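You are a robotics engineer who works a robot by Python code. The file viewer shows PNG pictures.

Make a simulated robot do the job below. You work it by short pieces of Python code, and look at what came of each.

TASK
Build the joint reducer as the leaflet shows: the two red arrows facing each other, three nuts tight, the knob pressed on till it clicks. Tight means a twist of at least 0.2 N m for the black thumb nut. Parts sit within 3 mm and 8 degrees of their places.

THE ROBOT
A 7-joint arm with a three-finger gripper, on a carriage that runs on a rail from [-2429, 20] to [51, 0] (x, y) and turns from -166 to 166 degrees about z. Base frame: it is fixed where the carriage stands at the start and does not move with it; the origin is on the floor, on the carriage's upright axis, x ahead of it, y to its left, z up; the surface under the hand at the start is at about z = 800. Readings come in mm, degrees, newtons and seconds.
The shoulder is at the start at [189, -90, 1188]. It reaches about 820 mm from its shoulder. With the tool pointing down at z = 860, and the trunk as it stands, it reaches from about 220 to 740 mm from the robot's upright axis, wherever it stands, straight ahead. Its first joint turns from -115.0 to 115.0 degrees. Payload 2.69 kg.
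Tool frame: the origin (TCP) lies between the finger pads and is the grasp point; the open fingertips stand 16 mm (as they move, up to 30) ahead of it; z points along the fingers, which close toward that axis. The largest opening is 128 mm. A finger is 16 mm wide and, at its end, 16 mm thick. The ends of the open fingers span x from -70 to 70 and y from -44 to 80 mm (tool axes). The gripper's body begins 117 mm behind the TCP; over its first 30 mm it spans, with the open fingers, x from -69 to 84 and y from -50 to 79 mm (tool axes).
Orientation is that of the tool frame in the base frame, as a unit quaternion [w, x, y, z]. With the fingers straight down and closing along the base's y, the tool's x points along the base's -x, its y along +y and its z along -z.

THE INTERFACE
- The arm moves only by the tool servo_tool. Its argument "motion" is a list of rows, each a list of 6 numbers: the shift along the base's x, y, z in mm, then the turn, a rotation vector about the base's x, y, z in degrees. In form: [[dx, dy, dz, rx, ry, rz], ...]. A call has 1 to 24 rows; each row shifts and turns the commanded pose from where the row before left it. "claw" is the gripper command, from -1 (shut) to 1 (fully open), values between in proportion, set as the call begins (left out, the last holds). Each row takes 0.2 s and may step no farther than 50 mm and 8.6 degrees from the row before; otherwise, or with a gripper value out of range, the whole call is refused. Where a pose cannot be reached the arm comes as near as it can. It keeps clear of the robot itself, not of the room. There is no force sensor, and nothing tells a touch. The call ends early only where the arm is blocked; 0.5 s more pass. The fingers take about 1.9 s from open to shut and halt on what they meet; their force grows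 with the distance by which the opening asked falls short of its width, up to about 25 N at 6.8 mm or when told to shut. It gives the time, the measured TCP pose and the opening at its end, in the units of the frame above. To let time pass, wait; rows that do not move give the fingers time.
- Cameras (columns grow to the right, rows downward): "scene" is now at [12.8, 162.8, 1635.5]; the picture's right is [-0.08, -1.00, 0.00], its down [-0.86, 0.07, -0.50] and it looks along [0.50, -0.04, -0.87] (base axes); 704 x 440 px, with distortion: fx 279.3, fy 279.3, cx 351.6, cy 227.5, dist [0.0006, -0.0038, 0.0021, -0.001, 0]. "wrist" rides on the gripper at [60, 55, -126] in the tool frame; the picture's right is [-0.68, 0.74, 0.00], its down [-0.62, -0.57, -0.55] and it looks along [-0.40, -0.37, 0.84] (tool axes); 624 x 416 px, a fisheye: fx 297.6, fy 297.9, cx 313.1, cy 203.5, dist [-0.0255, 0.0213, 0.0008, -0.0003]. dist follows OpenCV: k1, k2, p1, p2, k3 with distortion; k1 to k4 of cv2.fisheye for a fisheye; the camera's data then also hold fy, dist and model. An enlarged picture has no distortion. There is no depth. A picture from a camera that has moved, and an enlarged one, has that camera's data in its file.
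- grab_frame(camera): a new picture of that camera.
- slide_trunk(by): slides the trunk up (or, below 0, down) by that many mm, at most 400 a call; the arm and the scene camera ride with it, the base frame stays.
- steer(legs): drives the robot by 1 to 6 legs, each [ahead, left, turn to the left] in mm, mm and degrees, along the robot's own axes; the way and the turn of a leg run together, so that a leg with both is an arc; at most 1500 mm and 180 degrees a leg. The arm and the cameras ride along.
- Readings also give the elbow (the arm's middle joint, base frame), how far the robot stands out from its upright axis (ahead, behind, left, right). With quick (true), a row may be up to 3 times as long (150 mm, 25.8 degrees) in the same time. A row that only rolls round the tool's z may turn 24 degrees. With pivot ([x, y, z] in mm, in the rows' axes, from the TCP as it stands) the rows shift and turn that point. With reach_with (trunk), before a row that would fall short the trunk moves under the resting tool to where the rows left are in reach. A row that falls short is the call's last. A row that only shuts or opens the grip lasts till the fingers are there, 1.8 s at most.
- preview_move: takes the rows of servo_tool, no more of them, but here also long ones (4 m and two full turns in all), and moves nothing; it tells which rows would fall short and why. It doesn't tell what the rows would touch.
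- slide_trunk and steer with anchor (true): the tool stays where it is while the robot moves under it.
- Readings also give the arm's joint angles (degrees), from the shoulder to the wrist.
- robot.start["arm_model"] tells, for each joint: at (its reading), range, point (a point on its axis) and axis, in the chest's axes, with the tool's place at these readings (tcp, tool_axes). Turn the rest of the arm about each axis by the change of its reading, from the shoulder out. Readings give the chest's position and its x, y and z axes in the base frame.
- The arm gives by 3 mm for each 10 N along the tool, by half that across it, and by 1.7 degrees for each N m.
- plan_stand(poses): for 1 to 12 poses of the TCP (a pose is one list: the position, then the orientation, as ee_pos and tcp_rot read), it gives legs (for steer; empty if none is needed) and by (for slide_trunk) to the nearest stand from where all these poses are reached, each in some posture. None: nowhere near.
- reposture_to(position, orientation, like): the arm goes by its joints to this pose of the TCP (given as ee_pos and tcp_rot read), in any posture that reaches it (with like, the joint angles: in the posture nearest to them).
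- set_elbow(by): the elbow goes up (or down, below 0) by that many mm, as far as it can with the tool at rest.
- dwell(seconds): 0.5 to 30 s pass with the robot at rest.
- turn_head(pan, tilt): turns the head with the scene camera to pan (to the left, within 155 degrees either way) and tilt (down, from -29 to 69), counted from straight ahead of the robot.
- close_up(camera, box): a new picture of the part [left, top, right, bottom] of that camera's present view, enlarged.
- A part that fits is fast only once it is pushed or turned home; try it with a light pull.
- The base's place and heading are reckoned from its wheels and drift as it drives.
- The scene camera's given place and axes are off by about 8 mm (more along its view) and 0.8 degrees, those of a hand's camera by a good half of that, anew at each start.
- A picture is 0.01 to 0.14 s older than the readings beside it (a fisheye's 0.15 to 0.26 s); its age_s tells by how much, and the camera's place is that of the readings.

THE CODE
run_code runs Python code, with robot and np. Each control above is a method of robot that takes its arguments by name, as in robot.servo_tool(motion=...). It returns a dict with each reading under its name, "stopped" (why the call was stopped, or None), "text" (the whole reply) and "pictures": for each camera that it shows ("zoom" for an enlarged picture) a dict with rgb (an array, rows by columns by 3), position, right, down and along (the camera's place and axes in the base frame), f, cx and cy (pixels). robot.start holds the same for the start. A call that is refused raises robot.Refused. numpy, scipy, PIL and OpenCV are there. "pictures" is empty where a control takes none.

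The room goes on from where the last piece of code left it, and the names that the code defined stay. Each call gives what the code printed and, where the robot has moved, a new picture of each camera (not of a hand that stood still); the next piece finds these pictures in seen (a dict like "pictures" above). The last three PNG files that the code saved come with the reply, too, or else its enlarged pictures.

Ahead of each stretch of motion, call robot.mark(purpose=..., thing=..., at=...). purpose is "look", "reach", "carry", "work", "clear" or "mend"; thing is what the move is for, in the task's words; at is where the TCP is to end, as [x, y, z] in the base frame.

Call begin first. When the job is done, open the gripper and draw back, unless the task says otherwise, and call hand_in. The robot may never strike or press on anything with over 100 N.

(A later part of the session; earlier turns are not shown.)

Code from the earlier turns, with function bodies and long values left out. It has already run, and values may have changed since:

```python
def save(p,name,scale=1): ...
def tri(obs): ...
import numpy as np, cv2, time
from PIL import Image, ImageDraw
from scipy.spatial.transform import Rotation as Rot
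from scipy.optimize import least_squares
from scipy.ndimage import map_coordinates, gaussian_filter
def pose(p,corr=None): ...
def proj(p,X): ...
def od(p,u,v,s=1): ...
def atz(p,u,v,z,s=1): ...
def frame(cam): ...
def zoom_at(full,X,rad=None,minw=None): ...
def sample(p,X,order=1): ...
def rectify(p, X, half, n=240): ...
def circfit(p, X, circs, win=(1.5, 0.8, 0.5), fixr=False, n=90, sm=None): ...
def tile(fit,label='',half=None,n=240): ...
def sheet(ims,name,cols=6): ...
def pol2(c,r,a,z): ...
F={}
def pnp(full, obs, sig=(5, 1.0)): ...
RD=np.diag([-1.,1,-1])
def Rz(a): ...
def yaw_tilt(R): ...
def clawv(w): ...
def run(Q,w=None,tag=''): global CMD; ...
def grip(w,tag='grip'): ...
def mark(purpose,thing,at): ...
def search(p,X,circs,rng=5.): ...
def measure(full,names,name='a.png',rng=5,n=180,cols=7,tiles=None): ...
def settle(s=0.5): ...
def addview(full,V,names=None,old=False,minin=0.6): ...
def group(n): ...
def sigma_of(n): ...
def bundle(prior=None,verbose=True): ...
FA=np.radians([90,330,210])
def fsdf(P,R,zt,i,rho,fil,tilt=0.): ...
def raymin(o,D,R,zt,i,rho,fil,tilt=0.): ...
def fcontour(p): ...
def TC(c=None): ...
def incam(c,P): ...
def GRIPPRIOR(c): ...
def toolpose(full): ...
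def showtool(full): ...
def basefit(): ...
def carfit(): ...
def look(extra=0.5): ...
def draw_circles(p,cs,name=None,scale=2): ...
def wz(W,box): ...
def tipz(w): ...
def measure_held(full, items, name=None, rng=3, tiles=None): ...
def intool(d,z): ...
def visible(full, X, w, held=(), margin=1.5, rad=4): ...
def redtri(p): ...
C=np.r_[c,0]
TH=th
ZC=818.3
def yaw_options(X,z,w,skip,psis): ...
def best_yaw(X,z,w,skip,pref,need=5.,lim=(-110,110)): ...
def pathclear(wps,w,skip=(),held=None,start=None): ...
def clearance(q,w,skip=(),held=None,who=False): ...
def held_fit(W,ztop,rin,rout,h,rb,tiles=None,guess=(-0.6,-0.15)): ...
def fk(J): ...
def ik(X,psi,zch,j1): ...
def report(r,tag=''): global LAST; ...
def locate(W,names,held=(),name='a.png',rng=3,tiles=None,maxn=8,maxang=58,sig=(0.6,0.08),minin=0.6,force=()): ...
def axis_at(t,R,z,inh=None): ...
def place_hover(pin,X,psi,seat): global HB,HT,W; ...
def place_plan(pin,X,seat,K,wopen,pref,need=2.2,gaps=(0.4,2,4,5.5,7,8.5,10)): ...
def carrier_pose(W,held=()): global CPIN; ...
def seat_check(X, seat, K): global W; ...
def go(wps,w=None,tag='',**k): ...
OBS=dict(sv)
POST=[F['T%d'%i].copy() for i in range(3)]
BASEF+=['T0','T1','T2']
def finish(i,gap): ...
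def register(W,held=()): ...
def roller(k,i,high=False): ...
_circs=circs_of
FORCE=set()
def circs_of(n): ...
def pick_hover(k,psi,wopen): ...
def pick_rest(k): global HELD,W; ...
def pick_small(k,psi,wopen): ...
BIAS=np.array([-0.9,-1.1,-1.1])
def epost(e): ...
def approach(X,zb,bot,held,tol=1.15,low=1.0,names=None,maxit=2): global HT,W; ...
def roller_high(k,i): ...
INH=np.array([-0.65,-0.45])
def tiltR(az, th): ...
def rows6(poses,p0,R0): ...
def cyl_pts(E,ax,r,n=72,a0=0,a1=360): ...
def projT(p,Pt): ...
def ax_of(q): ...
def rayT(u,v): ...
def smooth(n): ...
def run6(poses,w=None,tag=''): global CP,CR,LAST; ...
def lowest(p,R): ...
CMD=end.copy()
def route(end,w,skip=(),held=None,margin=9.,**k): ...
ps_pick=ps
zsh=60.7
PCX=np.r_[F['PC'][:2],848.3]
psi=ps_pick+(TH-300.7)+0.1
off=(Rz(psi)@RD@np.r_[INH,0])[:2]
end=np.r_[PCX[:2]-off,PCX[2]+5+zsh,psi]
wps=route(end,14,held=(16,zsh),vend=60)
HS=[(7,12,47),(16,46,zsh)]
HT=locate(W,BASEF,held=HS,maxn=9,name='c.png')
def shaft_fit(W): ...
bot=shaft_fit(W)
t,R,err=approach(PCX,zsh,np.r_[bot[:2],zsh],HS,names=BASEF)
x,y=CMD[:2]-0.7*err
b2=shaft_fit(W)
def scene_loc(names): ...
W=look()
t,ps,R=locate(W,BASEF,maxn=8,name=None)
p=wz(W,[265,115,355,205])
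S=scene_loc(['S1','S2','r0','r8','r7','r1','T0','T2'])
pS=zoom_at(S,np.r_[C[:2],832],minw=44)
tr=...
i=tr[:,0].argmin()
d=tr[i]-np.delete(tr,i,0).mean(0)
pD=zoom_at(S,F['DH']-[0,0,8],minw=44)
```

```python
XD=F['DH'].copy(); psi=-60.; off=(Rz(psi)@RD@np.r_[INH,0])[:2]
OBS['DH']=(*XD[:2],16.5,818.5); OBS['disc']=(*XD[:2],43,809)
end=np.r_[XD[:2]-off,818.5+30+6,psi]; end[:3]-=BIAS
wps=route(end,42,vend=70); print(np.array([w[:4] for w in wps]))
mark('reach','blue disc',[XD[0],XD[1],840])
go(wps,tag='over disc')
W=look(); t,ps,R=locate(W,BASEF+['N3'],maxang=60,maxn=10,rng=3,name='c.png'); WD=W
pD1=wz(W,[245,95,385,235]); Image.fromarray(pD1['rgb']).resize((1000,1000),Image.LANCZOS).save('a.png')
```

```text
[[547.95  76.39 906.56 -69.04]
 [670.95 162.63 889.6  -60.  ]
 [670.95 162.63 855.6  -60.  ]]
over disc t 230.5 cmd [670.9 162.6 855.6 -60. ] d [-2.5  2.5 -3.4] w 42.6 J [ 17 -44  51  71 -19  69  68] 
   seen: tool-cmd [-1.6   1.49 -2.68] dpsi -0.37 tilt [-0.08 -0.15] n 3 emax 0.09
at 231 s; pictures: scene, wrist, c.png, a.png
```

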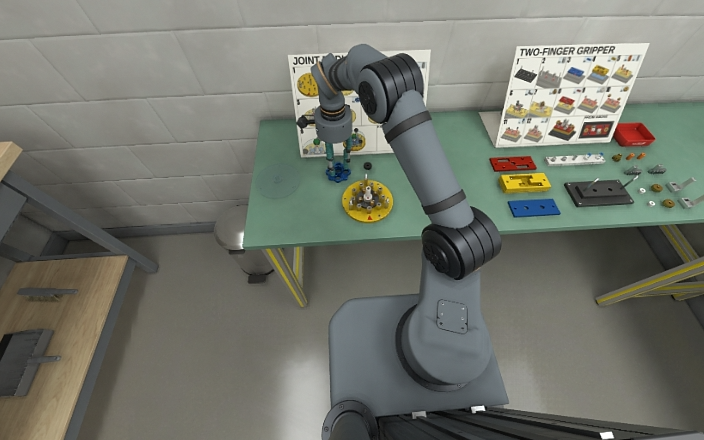

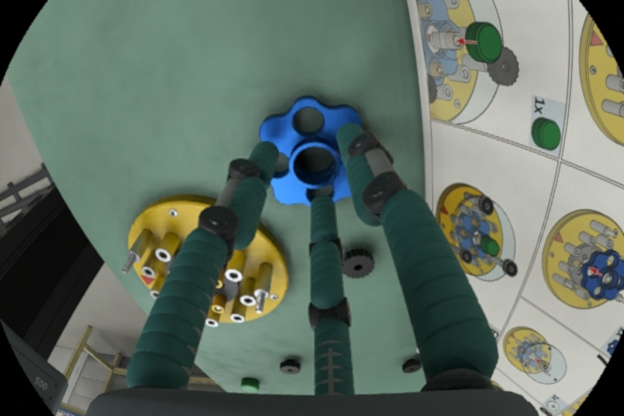

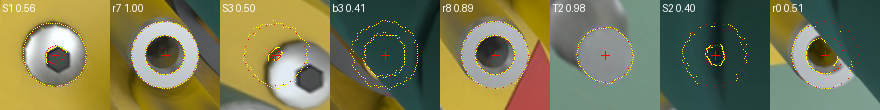

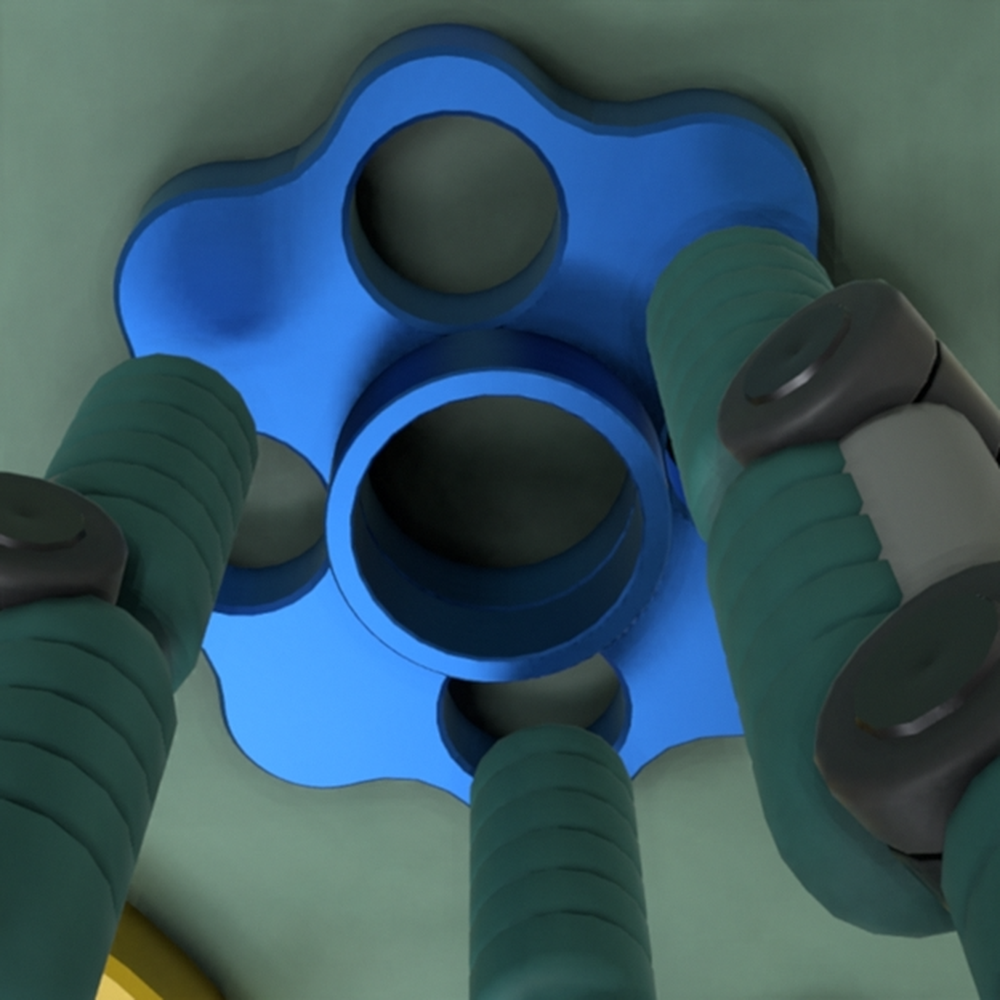

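```python
T=[]; blue=[0.,0.3,0.7]
cs=[(13.7,1,blue),(16.2,-1,blue)]
f=circfit(pD1,search(pD1,XD,cs,4),cs,win=(0.6,0.4,0.3)); g=circfit(pD,search(pD,XD,[(13.5,0),(16.2,0)],3),[(13.5,0),(16.2,0)],win=(0.8,0.6)); T+=[tile(f,'hub',n=220),tile(g,'hub s',n=220)]
Xh,e=tri([(WD['pose'][0],WD['pose'][1]@f['d']),(S['pose'][0],S['pose'][1]@g['d'])]); print('hub',Xh,e,f['r'],f['c'],g['c'])
for i in range(4):
    X=pol2(Xh,26,-3.5+90*i,807.5); cs=[(10,1,blue)]
    if i==0: continue
    h=circfit(pD1,search(pD1,X,cs,3),cs,win=(0.5,0.35,0.25)); T.append(tile(h,'h%d'%i,n=220)); d=(h['c']-f['c'])[:2]; print(i,h['c'],h['r'],'%.2f'%h['inl'],d,np.linalg.norm(d),np.degrees(np.arctan2(d[1],d[0])))
    if i==1: h1=h
    if i==2: h2=h
    if i==3: h3=h
sheet(T,'a.png')
def onz(fit,z):
    o,R=pose(fit['p']); d=R@fit['d']; return o+d*(z-o[2])/d[2]
for zh in (817.2,818.2):
    c0_=onz(f,zh)
    s=least_squares(lambda q:np.concatenate([(onz(h,q[0])-pol2(c0_,26.05,q[1]+90*i,0))[:2] for i,h in ((1,h1),(2,h2),(3,h3))]),[807,-3]); print(zh,c0_,s.x,s.fun)
```

```text
hub [669.86 160.59 818.26] [np.float64(0.08687706167866167), np.float64(0.08687706167857247)] [13.78 16.02] [669.82 160.19 817.61] [670.38 160.66 817.61]
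1 [671.76 186.25 807.5 ] [10.26] 0.72 [ 1.94 26.07] 26.1388236877522 85.73589502569718
2 [643.72 162.1  807.5 ] [10.25] 0.40 [-26.1    1.91] 26.173219567899903 175.80752769009163
3 [667.87 133.99 807.5 ] [10.26] 0.44 [ -1.95 -26.2 ] 26.26860328625185 -94.24820318336364
817.2 [669.78 159.99 817.2 ] [807.33  -4.32] [ 0.01  0.23 -0.13  0.07  0.04 -0.13]
818.2 [669.88 160.47 818.2 ] [808.27  -4.28] [ 0.    0.04  0.    0.02  0.02 -0.04]
at 231 s; pictures: a.png
```

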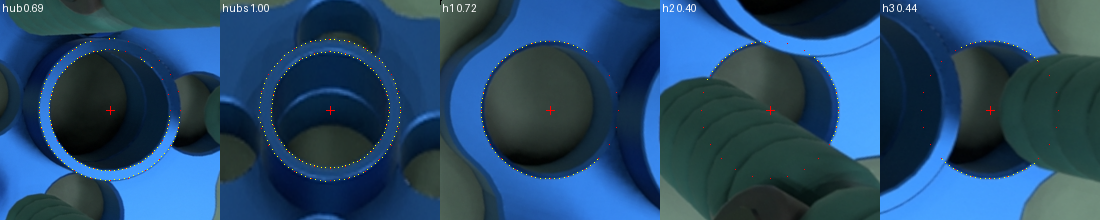

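```python
XD=np.array([669.88,160.47,818.2]); F['DH']=XD.copy()
def circs_of(n):
    if n=='DH': return [(13.78,1,blue),(16.02,-1,blue)]
    if n in FORCE and n[0]=='R': return [(3.8,0),(6.5,0)]
    return _circs(n)
e=axis_at(t,R,t[2]-XD[2])-XD; print(e); e0=t[:2]-CMD[:2]; x,y=CMD[:2]-e[:2]+e0-epost(e0); zg=839.6
go([(x,y,CMD[2]-3,psi,18,1.5),(x,y,CMD[2]-(t[2]-zg)-0.5,psi,35)],tag='down')
W=look(); t,ps,R=locate(W,BASEF,force=['DH'],maxang=62,maxn=8,rng=3,name='c.png'); e=axis_at(t,R,t[2]-XD[2])-XD; print(e,t,W['ee'])
if t[2]>840.4 or np.linalg.norm(e[:2])>1.6:
    go([(CMD[0]-0.6*e[0],CMD[1]-0.6*e[1],CMD[2]-max(0,t[2]-zg),psi,15)],tag='centre')
grip(25)
W=look(); t,ps,R=locate(W,BASEF,maxang=62,maxn=8,rng=3,name=None); print(t,ps,W['ee']); WG=W
def disc_fit(W,zh,ang,name='a.png',guess=None):
    # zh: hub top in the tool frame; ang: expected world angle of a hole. Gives centre (tool frame), hole angle (world), and the best zh
    t,R=toolpose(W); p=wz(W,[245,100,385,240]); T=[]; X=t+R@np.r_[INH if guess is None else guess,zh]; cs=[(13.78,1,blue),(16.02,-1,blue)]
    f=circfit(p,search(p,X,cs,1.5),cs,win=(0.5,0.35,0.25),fixr=True); T.append(tile(f,'hub',n=200)); H=[]
    for i in range(4):
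        Xh=pol2(f['c'],26.05,ang+90*i,f['c'][2]-10); cs=[(10.26,1,blue)]; h=circfit(p,search(p,Xh,cs,1.5),cs,win=(0.5,0.35,0.25),fixr=True); T.append(tile(h,'h%d'%i,n=200))
        if h['inl']>0.3: H.append((i,h))
    sheet(T,name)
    def res(q): return np.concatenate([(onz(f,q[3])-np.r_[q[:2],0])[:2]]+[(onz(h,q[3]-10)-pol2(q[:2],26.05,q[2]+90*i,0))[:2]*h['inl']*1.4 for i,h in H]+[[(q[3]-X[2])*0.15]])
    s=least_squares(res,[*f['c'][:2],ang,X[2]]); q=s.x; Pt=(np.r_[q[:2],q[3]]-t)@R
    print('   disc in hand',Pt,'angle %.2f'%q[2],'holes',len(H),'res %.2f'%np.abs(s.fun).max()); return Pt,q[2]
Pd,angd=disc_fit(W,t[2]-818.2,-4.28); rel=angd-ps
```

```text
[-0.51  2.82  0.  ]
down t 232.0 cmd [671.2 160.8 841.8 -60. ] d [-1.2 -2.3 -1. ] w 42.6 J [ 18 -44  52  71 -18  66  69] 
   seen: tool-cmd [-0.94 -1.18 -2.13] dpsi -0.36 tilt [ 0.02 -0.12] n 4 emax 0.08
[ 0.33 -1.58 -0.  ] [670.24 159.67 839.64] [670.  158.6 840.8]
centre t 233.0 cmd [671.  161.8 841.7 -60. ] d [-2.4 -0.5 -1.9] w 42.6 J [ 18 -45  52  71 -18  67  69] 
grip t 234.1 cmd [671.  161.8 841.7 -60. ] d [-2.5 -0.4 -1.9] w 31.4 J [ 18 -45  52  72 -18  66  69] 
   seen: tool-cmd [-2.32 -0.22 -2.49] dpsi -0.34 tilt [-0.07 -0.23] n 3 emax 0.07
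[668.66 161.58 839.25] -60.33696135830863 [668.5 161.4 839.8]
   disc in hand [-0.03  0.16 20.62] angle -4.50 holes 4 res 0.49
at 235 s; pictures: scene, wrist, c.png, a.png
```

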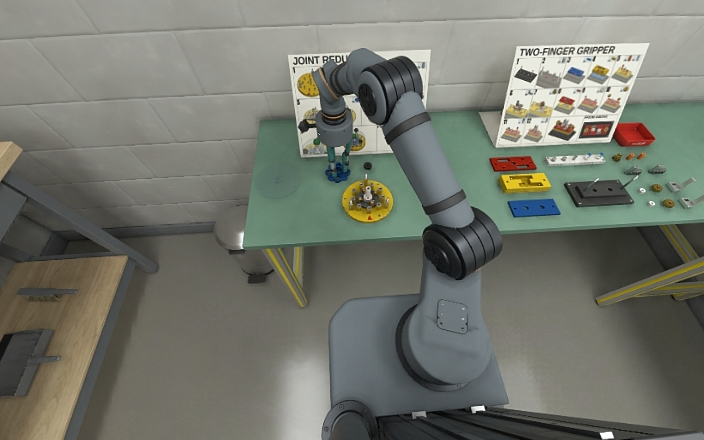

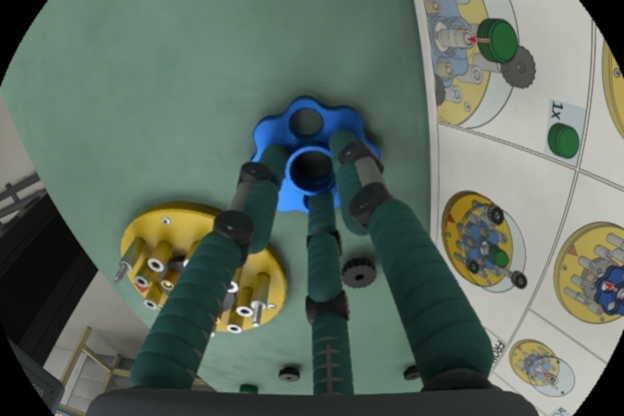

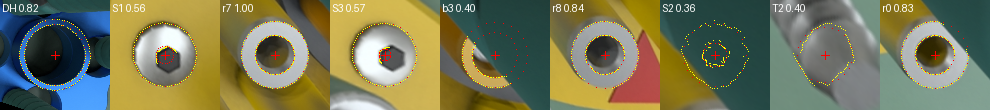

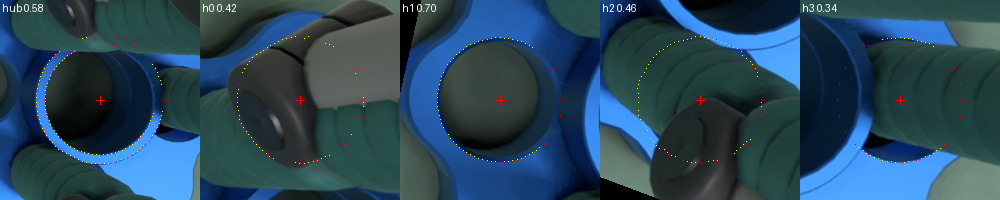

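```python
lib10=r'''
def cyc(off,n=240):
    t=np.linspace(0,2*np.pi,n,endpoint=False); P=np.c_[46.05*np.cos(t)-3*np.cos(9*t),46.05*np.sin(t)-3*np.sin(9*t)]
    D=np.c_[-46.05*np.sin(t)+27*np.sin(9*t),46.05*np.cos(t)-27*np.cos(9*t)]; N=np.c_[D[:,1],-D[:,0]]; N/=np.linalg.norm(N,axis=1)[:,None]
    M=Rz(22.5)[:2,:2]; return (P-N*(7+off))@M.T,N@M.T
def ring(c,r,n,sign=1):
    a=np.linspace(0,2*np.pi,n,endpoint=False); N=np.c_[np.cos(a),np.sin(a)]; return np.array(c[:2])+r*N,N*sign
def unhidden(W,Xs,w,margin=0.8):
    t,R=toolpose(W); o,_=TC(); Xt=(Xs-t)@R; P=o+np.linspace(0.3,0.998,160)[None,:,None]*(Xt-o)[:,None,:]; ok=np.ones(len(Xs),bool); Rf=w/2+8; zt=tipz(w); z=np.array([0,0,1.])
    for a in FA:
        e=np.array([np.cos(a),np.sin(a),0])
        ok&=~((np.linalg.norm(P[...,:2]-e[:2]*Rf,axis=2)<8+margin)&(P[...,2]<zt)&(P[...,2]>zt-40)).any(1)
        for A,B,r in ((e*(Rf+7)+z*(zt-36),e*(Rf+7)+z*(zt-40),11.5),(e*(Rf+2)+z*(zt-36),e*(Rf+3)+z*(zt-76),10.5),(e*(Rf+8)+z*(zt-77),e*(Rf+8)+z*(zt-82),12.5),(e*(Rf+2)+z*(zt-80),e*28.5+z*(-124),11)):
            u=np.clip((P-A)@(B-A)/((B-A)@(B-A)),0,1); ok&=~(np.linalg.norm(P-A-u[...,None]*(B-A),axis=2)<r+margin).any(1)
    return ok
def model_fit(W,p,parts,q0,prior,wins=(1.2,0.6,0.35),name=None,w=None,chan=None,sm=0.09):
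    # parts: (points xy, outward normals, dz, polarity); q: x,y,z,yaw,tilt x,tilt y ; one free offset per part
    P=np.vstack([np.c_[k[0],np.full(len(k[0]),k[2])] for k in parts]); N=np.vstack([np.c_[k[1],np.zeros(len(k[0]))] for k in parts]); pol=np.concatenate([np.full(len(k[0]),k[3]) for k in parts]); gid=np.concatenate([np.full(len(k[0]),j) for j,k in enumerate(parts)])
    q=np.r_[q0,np.zeros(len(parts))]; qq=q.copy(); o,Rc=pose(p)
    def world(q):
        M=Rot.from_rotvec(np.radians([q[4],q[5],0])).as_matrix()@Rz(q[3]); return q[:3]+(P+N*q[6:][gid][:,None])@M.T,N@M.T,M[:,2]
    ok=unhidden(W,world(q)[0],w) if w else np.ones(len(P),bool)
    for win in wins:
        X,Nw,up=world(q); s=np.arange(-win,win+1e-6,0.025); Sm=sample(p,X[:,None,:]+s[None,:,None]*Nw[:,None,:]); bad=np.isnan(Sm).any((1,2))
        D=gaussian_filter(np.nan_to_num(Sm),(0,sm/0.025,0),order=(0,1,0),mode='nearest')/0.025
        E=np.where(pol[:,None]==0,np.linalg.norm(D,axis=2)/1.7,pol[:,None]*(D@np.array(chan if chan is not None else [1/3]*3)))
        i=E.argmax(1); st=E[np.arange(len(i)),i]; m=ok&~bad&(i>0)&(i<len(s)-1)&(st>0); wt=np.minimum(st/np.percentile(st[m],50),1); m&=wt>0.25
        Y=X+s[i][:,None]*Nw; d=Y-o
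        def f(q):
            X,Nw,up=world(q); Z=o+d*(((X-o)@up)/(d@up))[:,None]; return np.r_[(((Z-X)*Nw).sum(1)*wt)[m]/0.25,(q[:6]-qq[:6])/prior,q[6:]/0.12]
        r=least_squares(f,q,loss='soft_l1',f_scale=0.5); q=r.x
    sd=np.sqrt(np.diag(np.linalg.inv(r.jac.T@r.jac)))
    if name:
        sc=900/p['rgb'].shape[1]; im=Image.fromarray(p['rgb']).resize((900,int(p['rgb'].shape[0]*sc)),Image.LANCZOS); dr=ImageDraw.Draw(im)
        for (u,v),mm,oo in zip((proj(p,world(q)[0])+0.5)*sc,m,ok):
            if oo: dr.ellipse((u-1.2,v-1.2,u+1.2,v+1.2),fill=(255,255,0) if mm else (255,0,0))
        im.save(name)
    return q,sd,int(m.sum()),float(np.sqrt(np.mean(r.fun[:m.sum()]**2))*0.25)
'''
open('lib10.py','w').write(lib10); exec(lib10)
def disc_parts(off=1.0):
    H=[ring(pol2([0,0],26.05,90*i,0),10.26,48,-1) for i in range(4)]
    return [(*cyc(off),-10,-1),(np.vstack([h[0] for h in H]),np.vstack([h[1] for h in H]),-10,-1),(*ring([0,0],13.78,70,-1),0,-1),(*ring([0,0],16.02,70),0,-1)]
q,sd,n,rms=model_fit(WD,pD1,disc_parts(),[*XD,-4.28,0,0],np.array([3,3,0.1,3,0.1,0.1]),w=42.6,chan=blue); print(q,sd[:6],n,rms); doff=1.0-q[6]
def disc_fit(W,zh,ang,name='a.png',guess=(0,0)):
    t,R=toolpose(W); p=wz(W,[240,92,392,244]); X=t+R@np.r_[guess,zh]
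    q,sd,n,rms=model_fit(W,p,disc_parts(doff),[*X,ang,0,0],np.array([3,3,0.6,3,0.6,0.6]),w=33,chan=blue,name=name); Pt=(q[:3]-t)@R
    print('   disc in hand',Pt,'angle %.2f'%q[3],'tilt',q[4:6],'sd',sd[:6],n,'%.2f'%rms,q[6:]); return Pt,q
Pd,qd=disc_fit(WG,t[2]-818.2,-4.4); rel=qd[3]-ps; print(rel)
```

```text
[669.88 160.47 818.19  -4.27  -0.03  -0.02  -0.13   0.04   0.06  -0.05] [0.03 0.05 0.1  0.07 0.1  0.1 ] 288 0.04323019993883826
   disc in hand [-0.44 -0.32 21.64] angle -4.68 tilt [-0.01 -0.05] sd [0.06 0.16 0.34 0.1  0.18 0.26] 223 0.04 [-0.01  0.03  0.05 -0.06]
55.65505926280906
at 235 s; pictures: a.png
```

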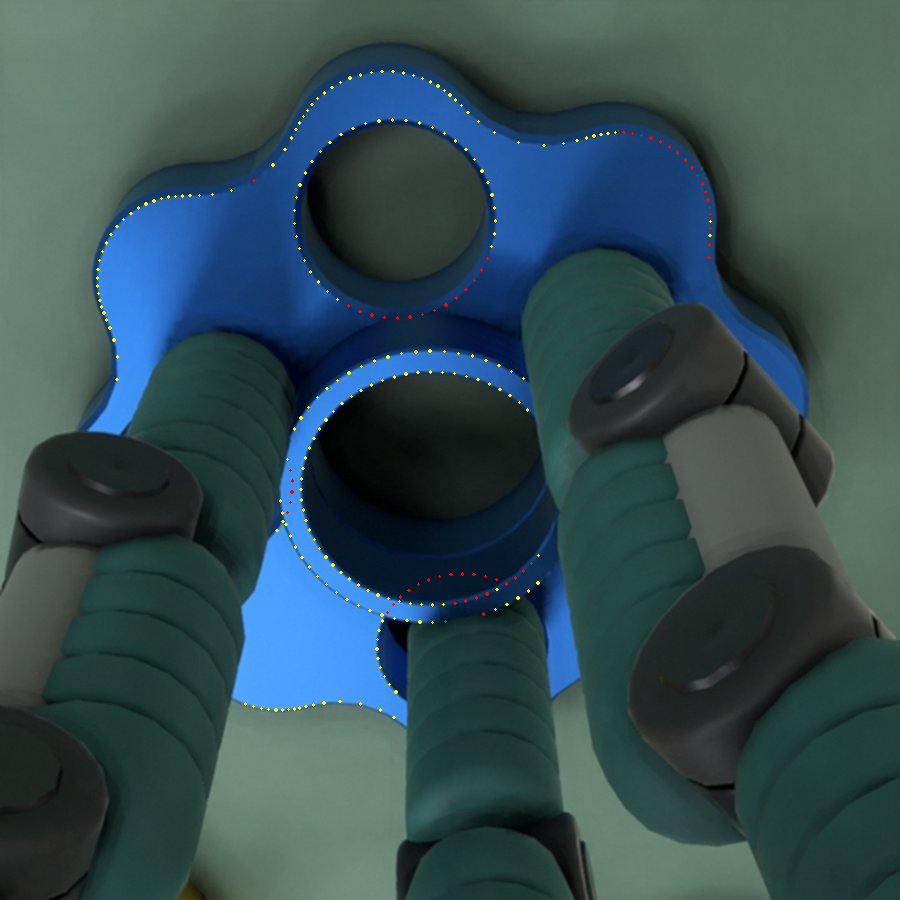

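```python
a=np.degrees(np.arctan2(*(pose(p)[0]-C)[1::-1])); fc=circfit(p,np.r_[C[:2]+[-3.2,0.3],832.45],[(12,0,None,(a-90,a+130))],win=(0.5,0.3,0.2),fixr=True); print(fc['c'][:2]-C[:2],fc['inl'])
CAM=fc['c'].copy(); angT=TH+22.5-180+0.1; psi=angT-rel+0.1; zb=Pd[2]+20; off=(Rz(psi)@RD@np.r_[Pd[:2],0])[:2]; print(psi)
OBS.pop('disc'); OBS.pop('DH')
top=np.r_[C[:2]-off-BIAS[:2],867.3+10+zb,psi]; end=np.r_[CAM[:2]-off-BIAS[:2],832.5+5.5+zb,psi]
wps=[(CMD[0],CMD[1],top[2],CMD[3],130,30),(*top,200,9),(top[0],top[1],top[2]-22,psi,80,5),(*end,60)]
sk=['PC','cam']; print(pathclear(wps[:2],33,held=(43,zb)),pathclear(wps,33,skip=sk,held=(43,zb)))
mark('carry','blue disc',[CAM[0],CAM[1],ZC+zb])
go(wps,tag='over cam')
HD=[(17,Pd[2],zb-10),(42.5,zb-10,zb)]
W=look(); HT=locate(W,BASEF,held=HD,maxn=9,name='c.png'); t,ps,R=HT
P2_,q2=disc_fit(W,Pd[2],ps+rel,guess=Pd[:2]); print('disc - cam',(t+R@Pd-CAM)[:2],'angle',ps+rel-angT,'height',t[2]-zb-832.5)
```

```text
[-3.38  0.29] 0.9444444444444444
-33.30179242680002
(np.float64(10.0), 'PC') (np.float64(5.7000000000000455), 'CP0')
over cam t 237.3 cmd [544.1  77.9 879.6 -33.3] d [-1.7 -0.7 -1.5] w 31.4 J [ 39 -68  29 107 -14  51  49] 
   seen: tool-cmd [-1.73 -0.39 -1.59] dpsi -0.19 tilt [-0.08 -0.06] n 4 emax 0.12
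   disc in hand [-0.47 -0.33 21.61] angle 22.14 tilt [-0.02  0.  ] sd [0.05 0.15 0.31 0.11 0.17 0.27] 229 0.06 [ 0.02  0.03  0.04 -0.05]
disc - cam [-0.81  0.68] angle -0.09033205869710059 height 3.9095035773307245
at 238 s; pictures: scene, wrist, c.png, a.png
```

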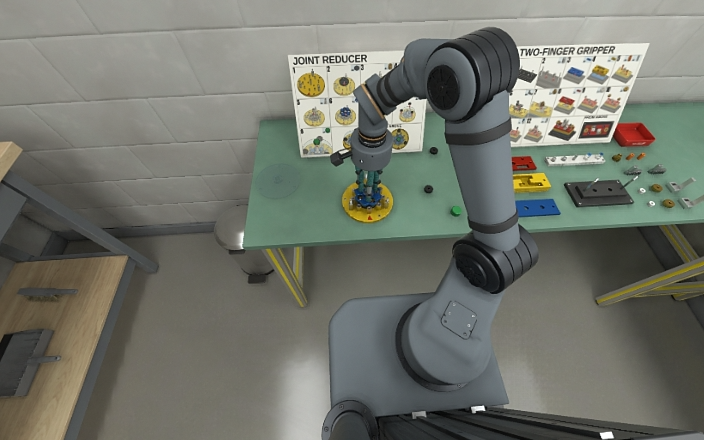

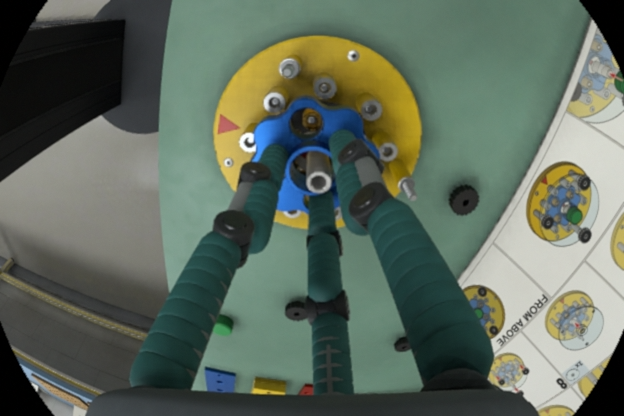

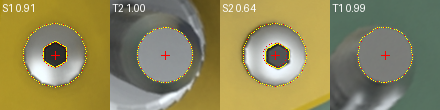

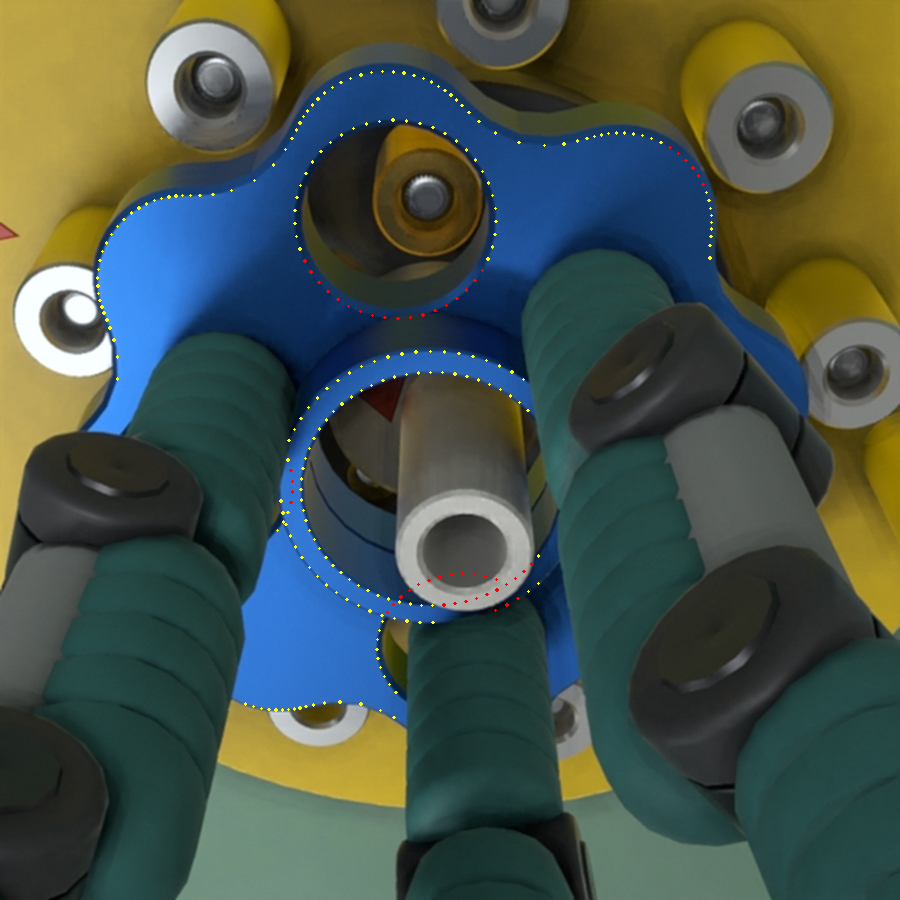

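```python
TGT=np.r_[C[:2]+[-3.1,0.15],832.5]
def dloc():
    global W,HT
    W=look(); HT=locate(W,BASEF,held=HD,maxn=9,name='c.png',force=['r8','r6']); t,ps,R=HT
    Pn,qn=disc_fit(W,Pd[2],ps+rel,guess=Pd[:2]); err=(t+R@Pd-TGT)[:2]; print('   disc - target',err,'angle %.2f'%(qn[3]-angT),'height over cam %.2f'%(t[2]-zb-832.5)); return t,R,err,Pn,qn
err=(t+R@Pd-TGT)[:2]; e0=t[:2]-CMD[:2]; d=-err+e0-epost(e0)
go([(CMD[0]+d[0],CMD[1]+d[1],CMD[2]-2.4,CMD[3]+0.1,15)],tag='align')
t,R,err,Pn,qn=dloc()
if np.linalg.norm(err)<0.95:
    go([(CMD[0]-0.7*err[0],CMD[1]-0.7*err[1],CMD[2]-0.5,CMD[3],12,0.3),(CMD[0]-0.7*err[0],CMD[1]-0.7*err[1],CMD[2]-(t[2]-zb-832.5)-4,CMD[3],14)],tag='enter')
    t,R,err,Pn,qn=dloc()
```

```text
align t 238.5 cmd [544.9  77.4 877.2 -33.2] d [-3.1  0.  -1.3] w 31.4 J [ 39 -68  30 107 -13  51  50] 
   seen: tool-cmd [-2.09  0.08 -1.9 ] dpsi -0.30 tilt [-0.05 -0.07] n 5 emax 0.10
   disc in hand [-0.47 -0.34 21.63] angle 22.12 tilt [0.   0.01] sd [0.06 0.15 0.31 0.11 0.16 0.28] 234 0.06 [ 0.01  0.03  0.05 -0.05]
   disc - target [-0.69  0.76] angle -0.13 height over cam 1.20
at 239 s; pictures: scene, wrist, c.png, a.png
```

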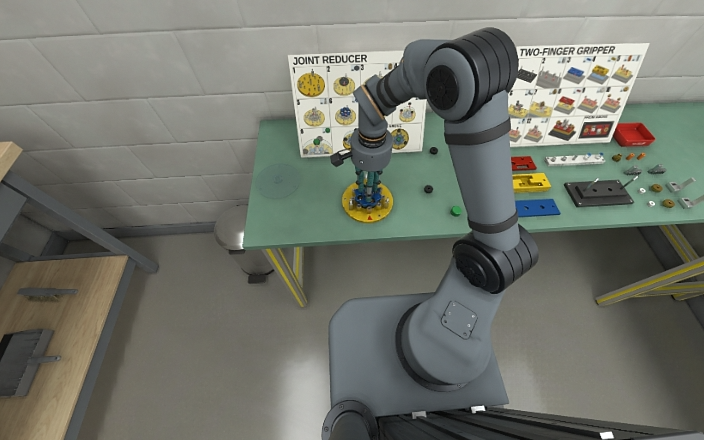

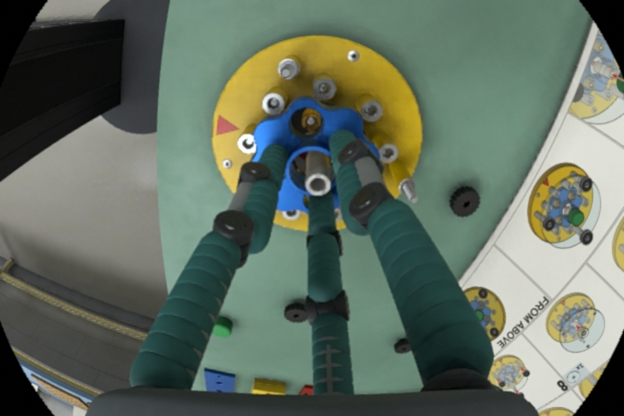

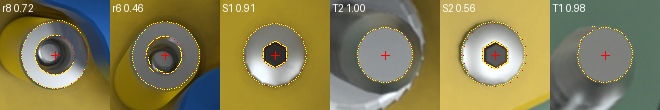

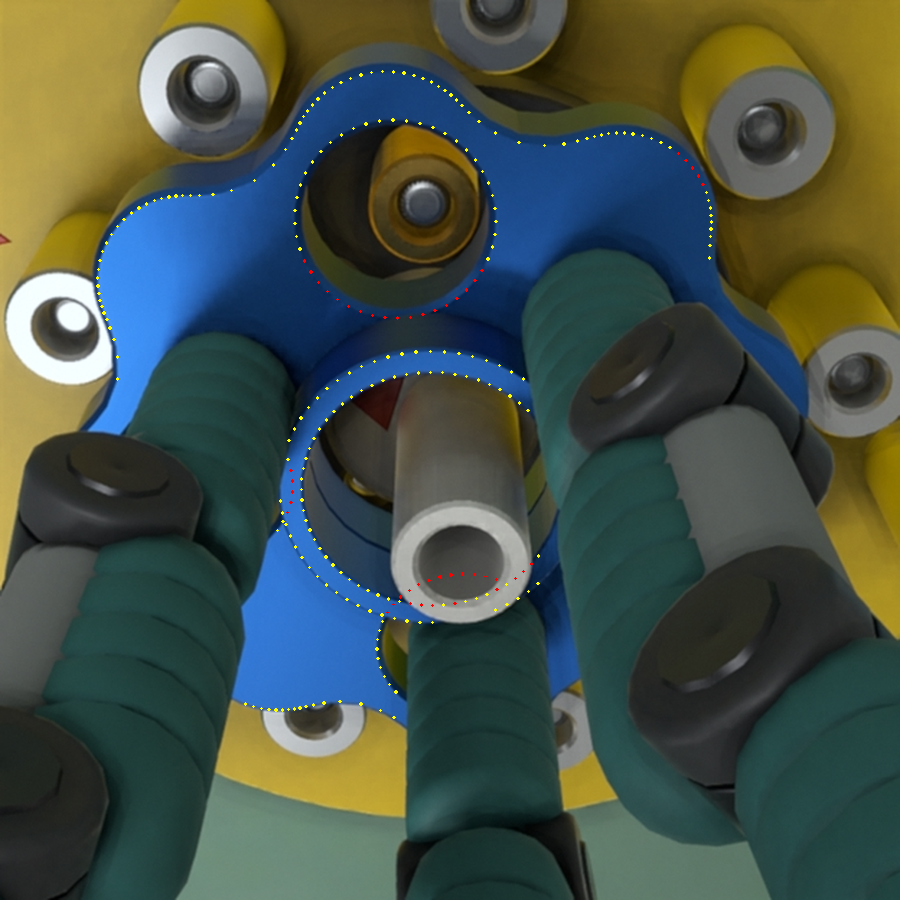

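```python
x,y=CMD[:2]-0.9*err
go([(x,y,CMD[2]-0.4,CMD[3]+0.1,8,0.3),(x,y,CMD[2]-(t[2]-zb-832.5)-4,CMD[3]+0.1,12)],tag='enter')
t,R,err,Pn,qn=dloc()
if t[2]-zb-832.5<-2.8 and abs(Pn[2]-Pd[2])<0.7:
    go([(CMD[0],CMD[1],CMD[2]-(t[2]-(833.4+30)),CMD[3],18)],tag='mesh')
    t,R,err,Pn,qn=dloc()
```

```text
enter t 239.9 cmd [545.5  76.7 872.  -33.1] d [-1.  -2.7  1. ] w 31.4 J [ 39 -68  30 107 -13  50  49] 
   seen: tool-cmd [-1.32 -0.74  0.14] dpsi -0.38 tilt [-0.06 -0.03] n 6 emax 0.16
   disc in hand [-0.46 -0.3  21.52] angle 22.14 tilt [0.04 0.  ] sd [0.06 0.15 0.33 0.11 0.17 0.29] 237 0.08 [ 0.02  0.03  0.03 -0.05]
   disc - target [ 0.68 -0.75] angle -0.12 height over cam -1.96
at 240 s; pictures: scene, wrist, c.png, a.png
```

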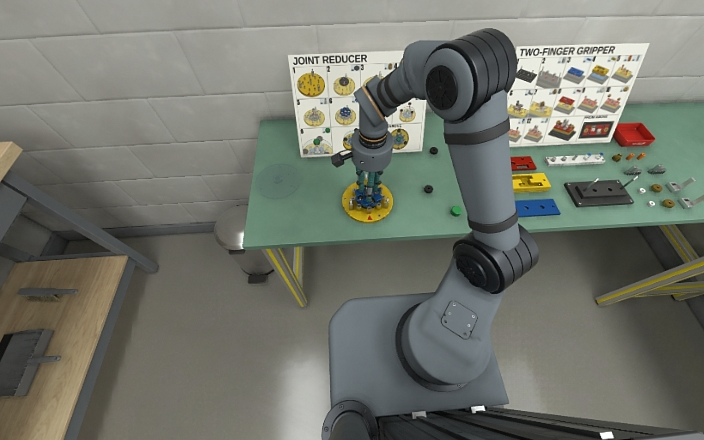

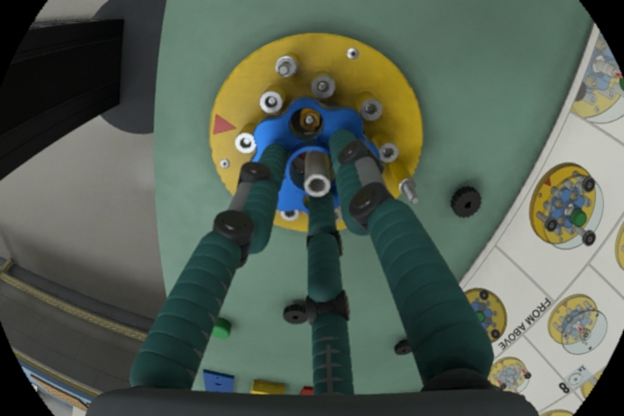

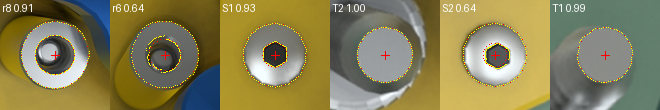

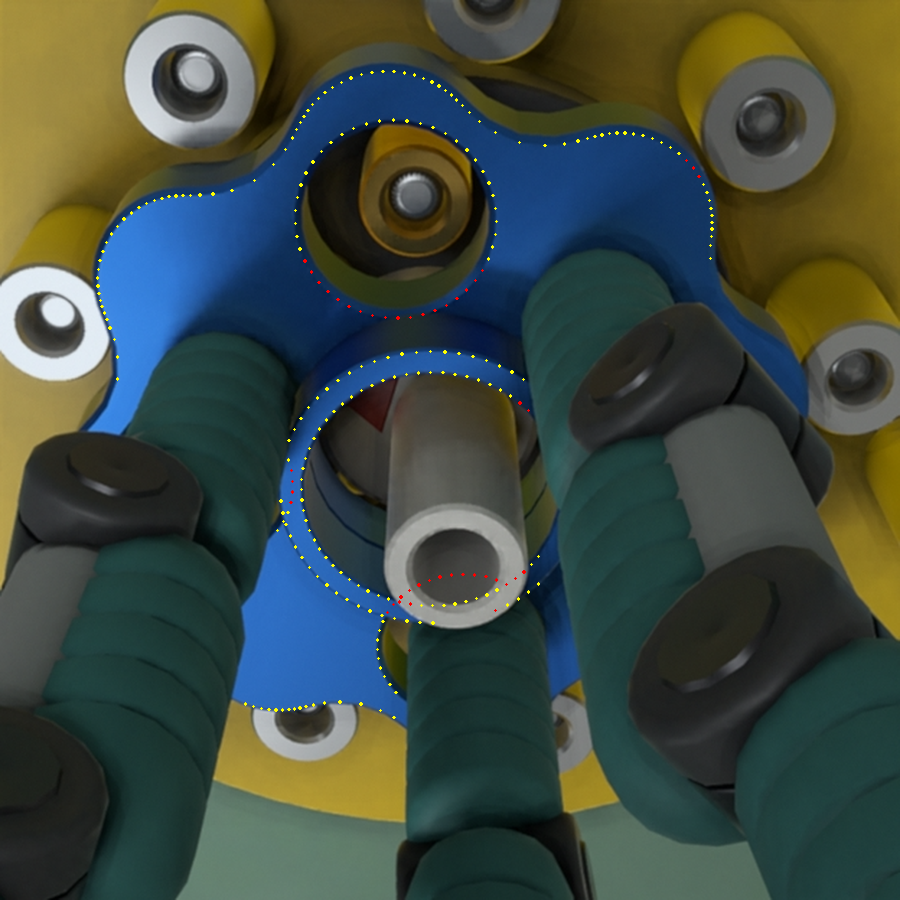

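```python
x,y=CMD[:2]-0.85*err
go([(x,y,CMD[2]-0.6,CMD[3]+0.1,8,0.3),(x,y,CMD[2]-3,CMD[3]+0.1,10)],tag='enter')
t,R,err,Pn,qn=dloc()
if t[2]-zb-832.5<-3.8 and abs(Pn[2]-Pd[2])<0.7:
    go([(CMD[0],CMD[1],CMD[2]-(t[2]-(833.4+30)),CMD[3],16)],tag='mesh')
    t,R,err,Pn,qn=dloc()
```

```text
enter t 241.1 cmd [544.9  77.3 869.  -33. ] d [-1.8 -2.   0.7] w 31.4 J [ 39 -68  31 107 -13  49  49] 
   seen: tool-cmd [-1.75 -0.69 -0.37] dpsi -0.04 tilt [ 0.01 -0.03] n 5 emax 0.29
   disc in hand [-0.44 -0.28 21.53] angle 22.51 tilt [0.13 0.14] sd [0.06 0.15 0.33 0.11 0.18 0.3 ] 229 0.09 [-0.    0.05  0.01 -0.06]
   disc - target [-0.32 -0.03] angle 0.26 height over cam -5.47
mesh t 242.3 cmd [544.9  77.3 863.8 -33. ] d [-1.5 -2.  -0.4] w 31.4 J [ 39 -68  32 107 -13  48  50] 
   seen: tool-cmd [-1.3  -0.75 -0.45] dpsi 0.03 tilt [-0.05 -0.05] n 7 emax 0.15
   disc in hand [-0.25 -0.15 21.17] angle 22.58 tilt [-0.29  0.13] sd [0.07 0.19 0.42 0.1  0.16 0.3 ] 241 0.11 [-0.14  0.17  0.08 -0.15]
   disc - target [ 0.14 -0.11] angle 0.33 height over cam -10.82
at 243 s; pictures: scene, wrist, c.png, a.png
```

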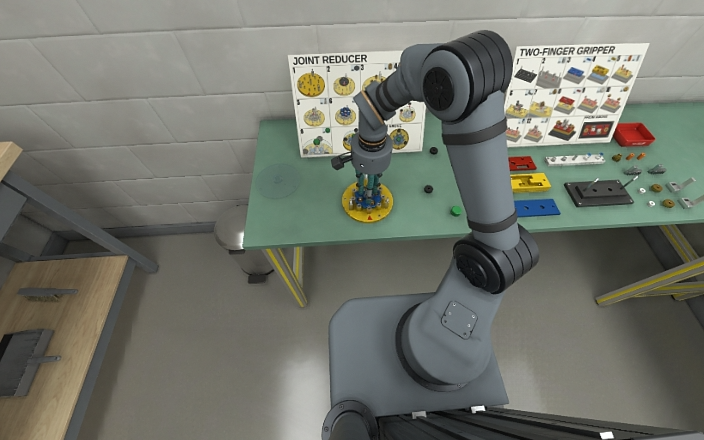

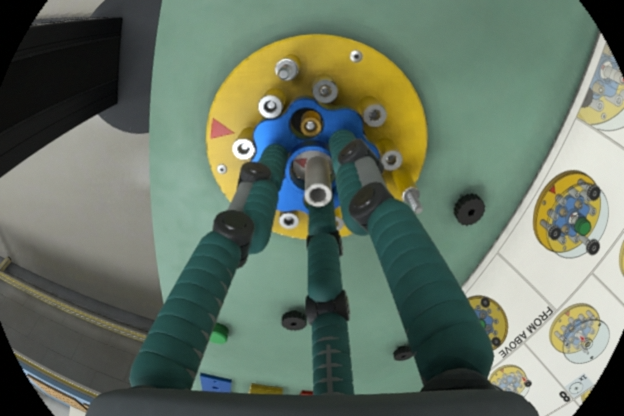

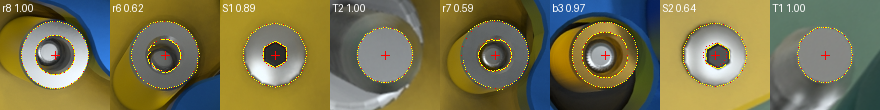

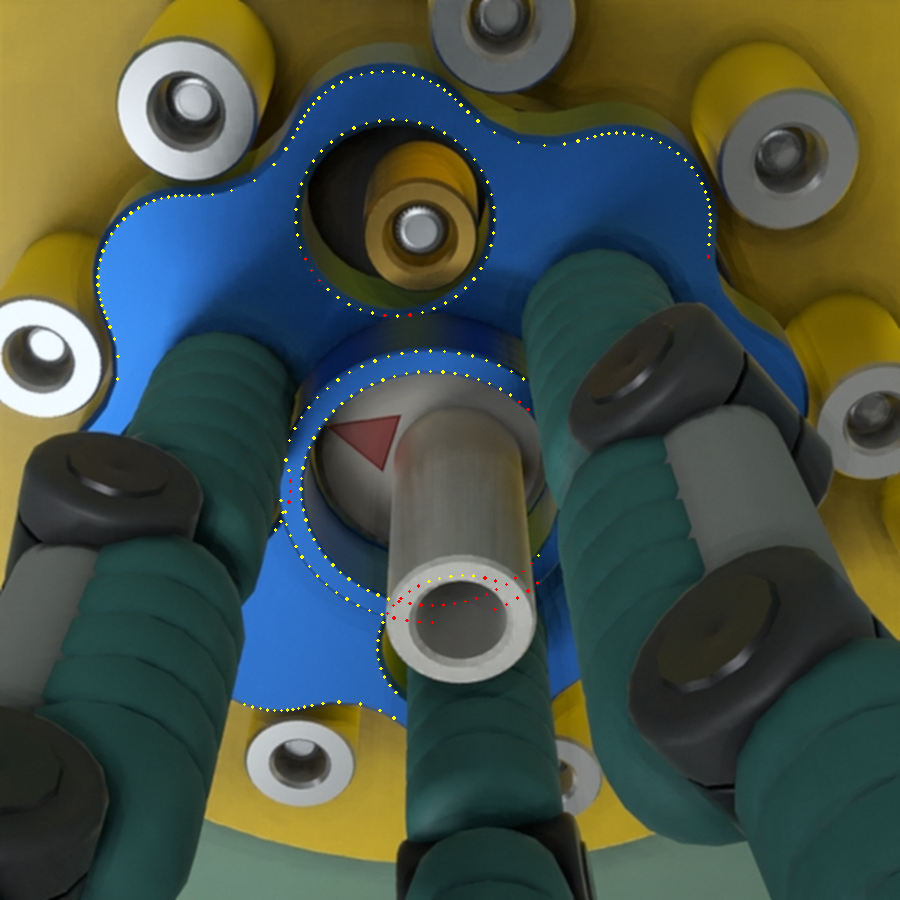

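```python
mark('clear','blue disc',CMD[:3]+[0,0,40])
grip(44,'open')
W=look(); t,ps,R=locate(W,BASEF,maxn=10,name=None); p=wz(W,[240,92,392,244])
q,sd,n,rms=model_fit(W,p,disc_parts(doff),[*TGT[:2],838.5,22.4,0,0],np.array([0.4,0.4,3,2,0.6,0.6]),w=44,chan=blue,name='a.png',wins=(1.8,0.8,0.35)); print(q[:2]-C[:2],q[2:],sd[:6],n,rms)
S=scene_loc(['S1','S2','r0','r8','r7','r1','T0','T2']); pS=zoom_at(S,np.r_[C[:2],832],minw=44); save(pS,'b.png',1.5)
```

```text
open t 243.6 cmd [544.9  77.3 863.8 -33. ] d [-1.3 -1.8 -0.1] w 43.7 J [ 39 -68  32 107 -13  48  50] 
   seen: tool-cmd [-1.12 -0.55 -0.08] dpsi -0.05 tilt [ 0.03 -0.06] n 7 emax 0.26
[-2.89  0.21] [838.11  21.64  -0.05  -0.03  -0.02   0.05   0.02  -0.06] [0.05 0.13 0.29 0.08 0.14 0.22] 309 0.0586782861213556
   scene [ 0.14  0.01 -0.01  0.   -0.   -0.  ] 6 0.24
at 244 s; pictures: scene, wrist, a.png, b.png
```

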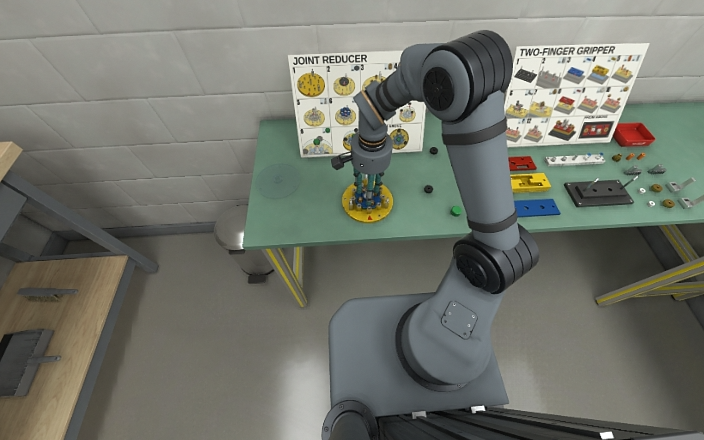

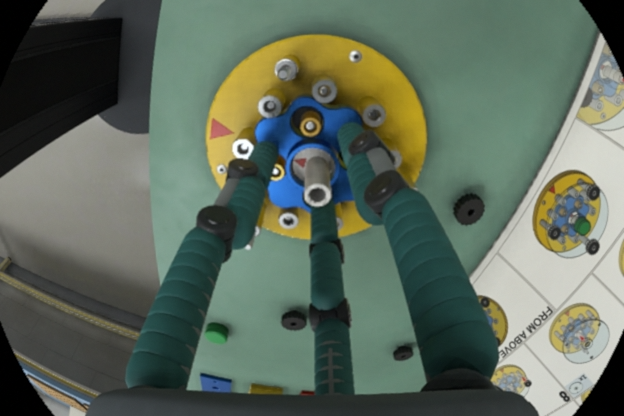

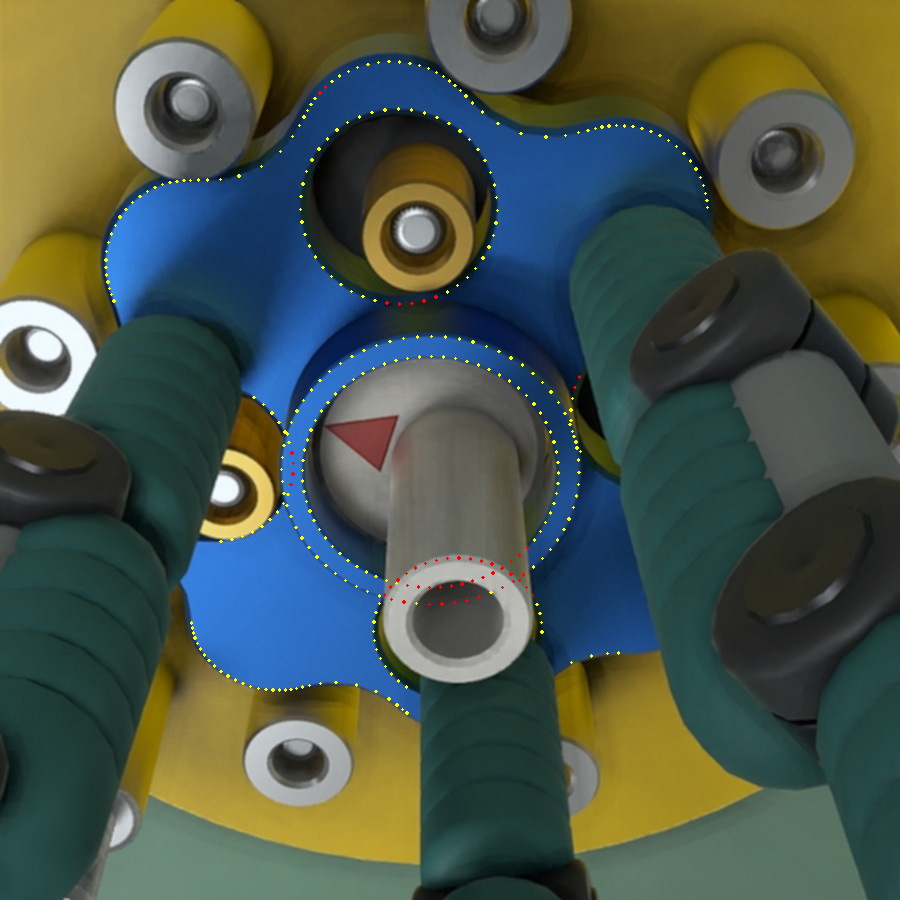

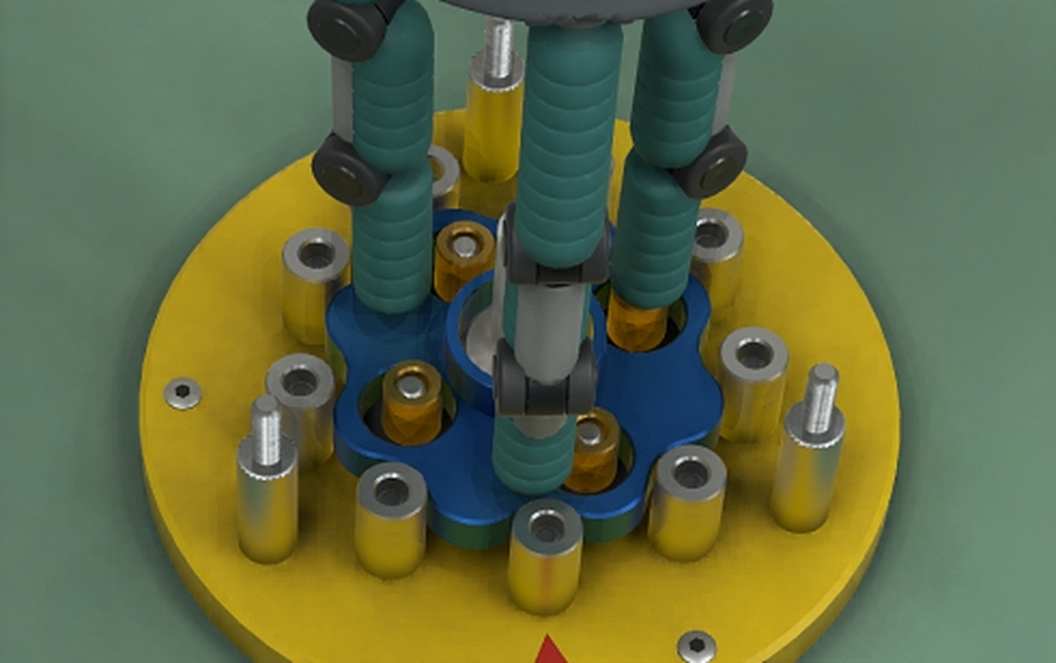

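```python
OBS['DH']=(C[0]-3,C[1],16.5,838.3); OBS['disc']=(C[0]-3,C[1],42,828.3)
def enh(a,lo=1,hi=99.5):
    a=a.astype(np.float32); m=a.sum(2)>0; l=np.percentile(a[m],lo,axis=0); h=np.percentile(a[m],hi,axis=0); return (((a-l)/(h-l)).clip(0,1)*255).astype(np.uint8)
pC=zoom_at(S,np.array([652,356,803.]),rad=62); pC2=zoom_at(S,np.array([652,356,810.]),minw=30)
Xc0=np.array([652,356,802.2])
Image.fromarray(enh(rectify(pC,Xc0,80,1000),0.5,99.7)).save('a.png')
Image.fromarray(enh(pC2['rgb'])).save('b.png')
for i,uv in ((0,(800,459)),(2,(268,470))):
    o,d=od(pS,*uv,1.5); X=POST[i]; tt=((X-o)[:2]@d[:2])/(d[:2]@d[:2]); print(o+tt*d)
f=circfit(pS,np.r_[POST[2][:2],840],[(6,0,None,(90,270))],win=(1.2,0.6),fixr=True); print(f['c']-POST[2])
```

```text
[515.67  24.01 828.3 ]
[515.84 129.65 835.62]
[  0.68  -0.13 -17.2 ]
at 244 s; pictures: a.png, b.png
```

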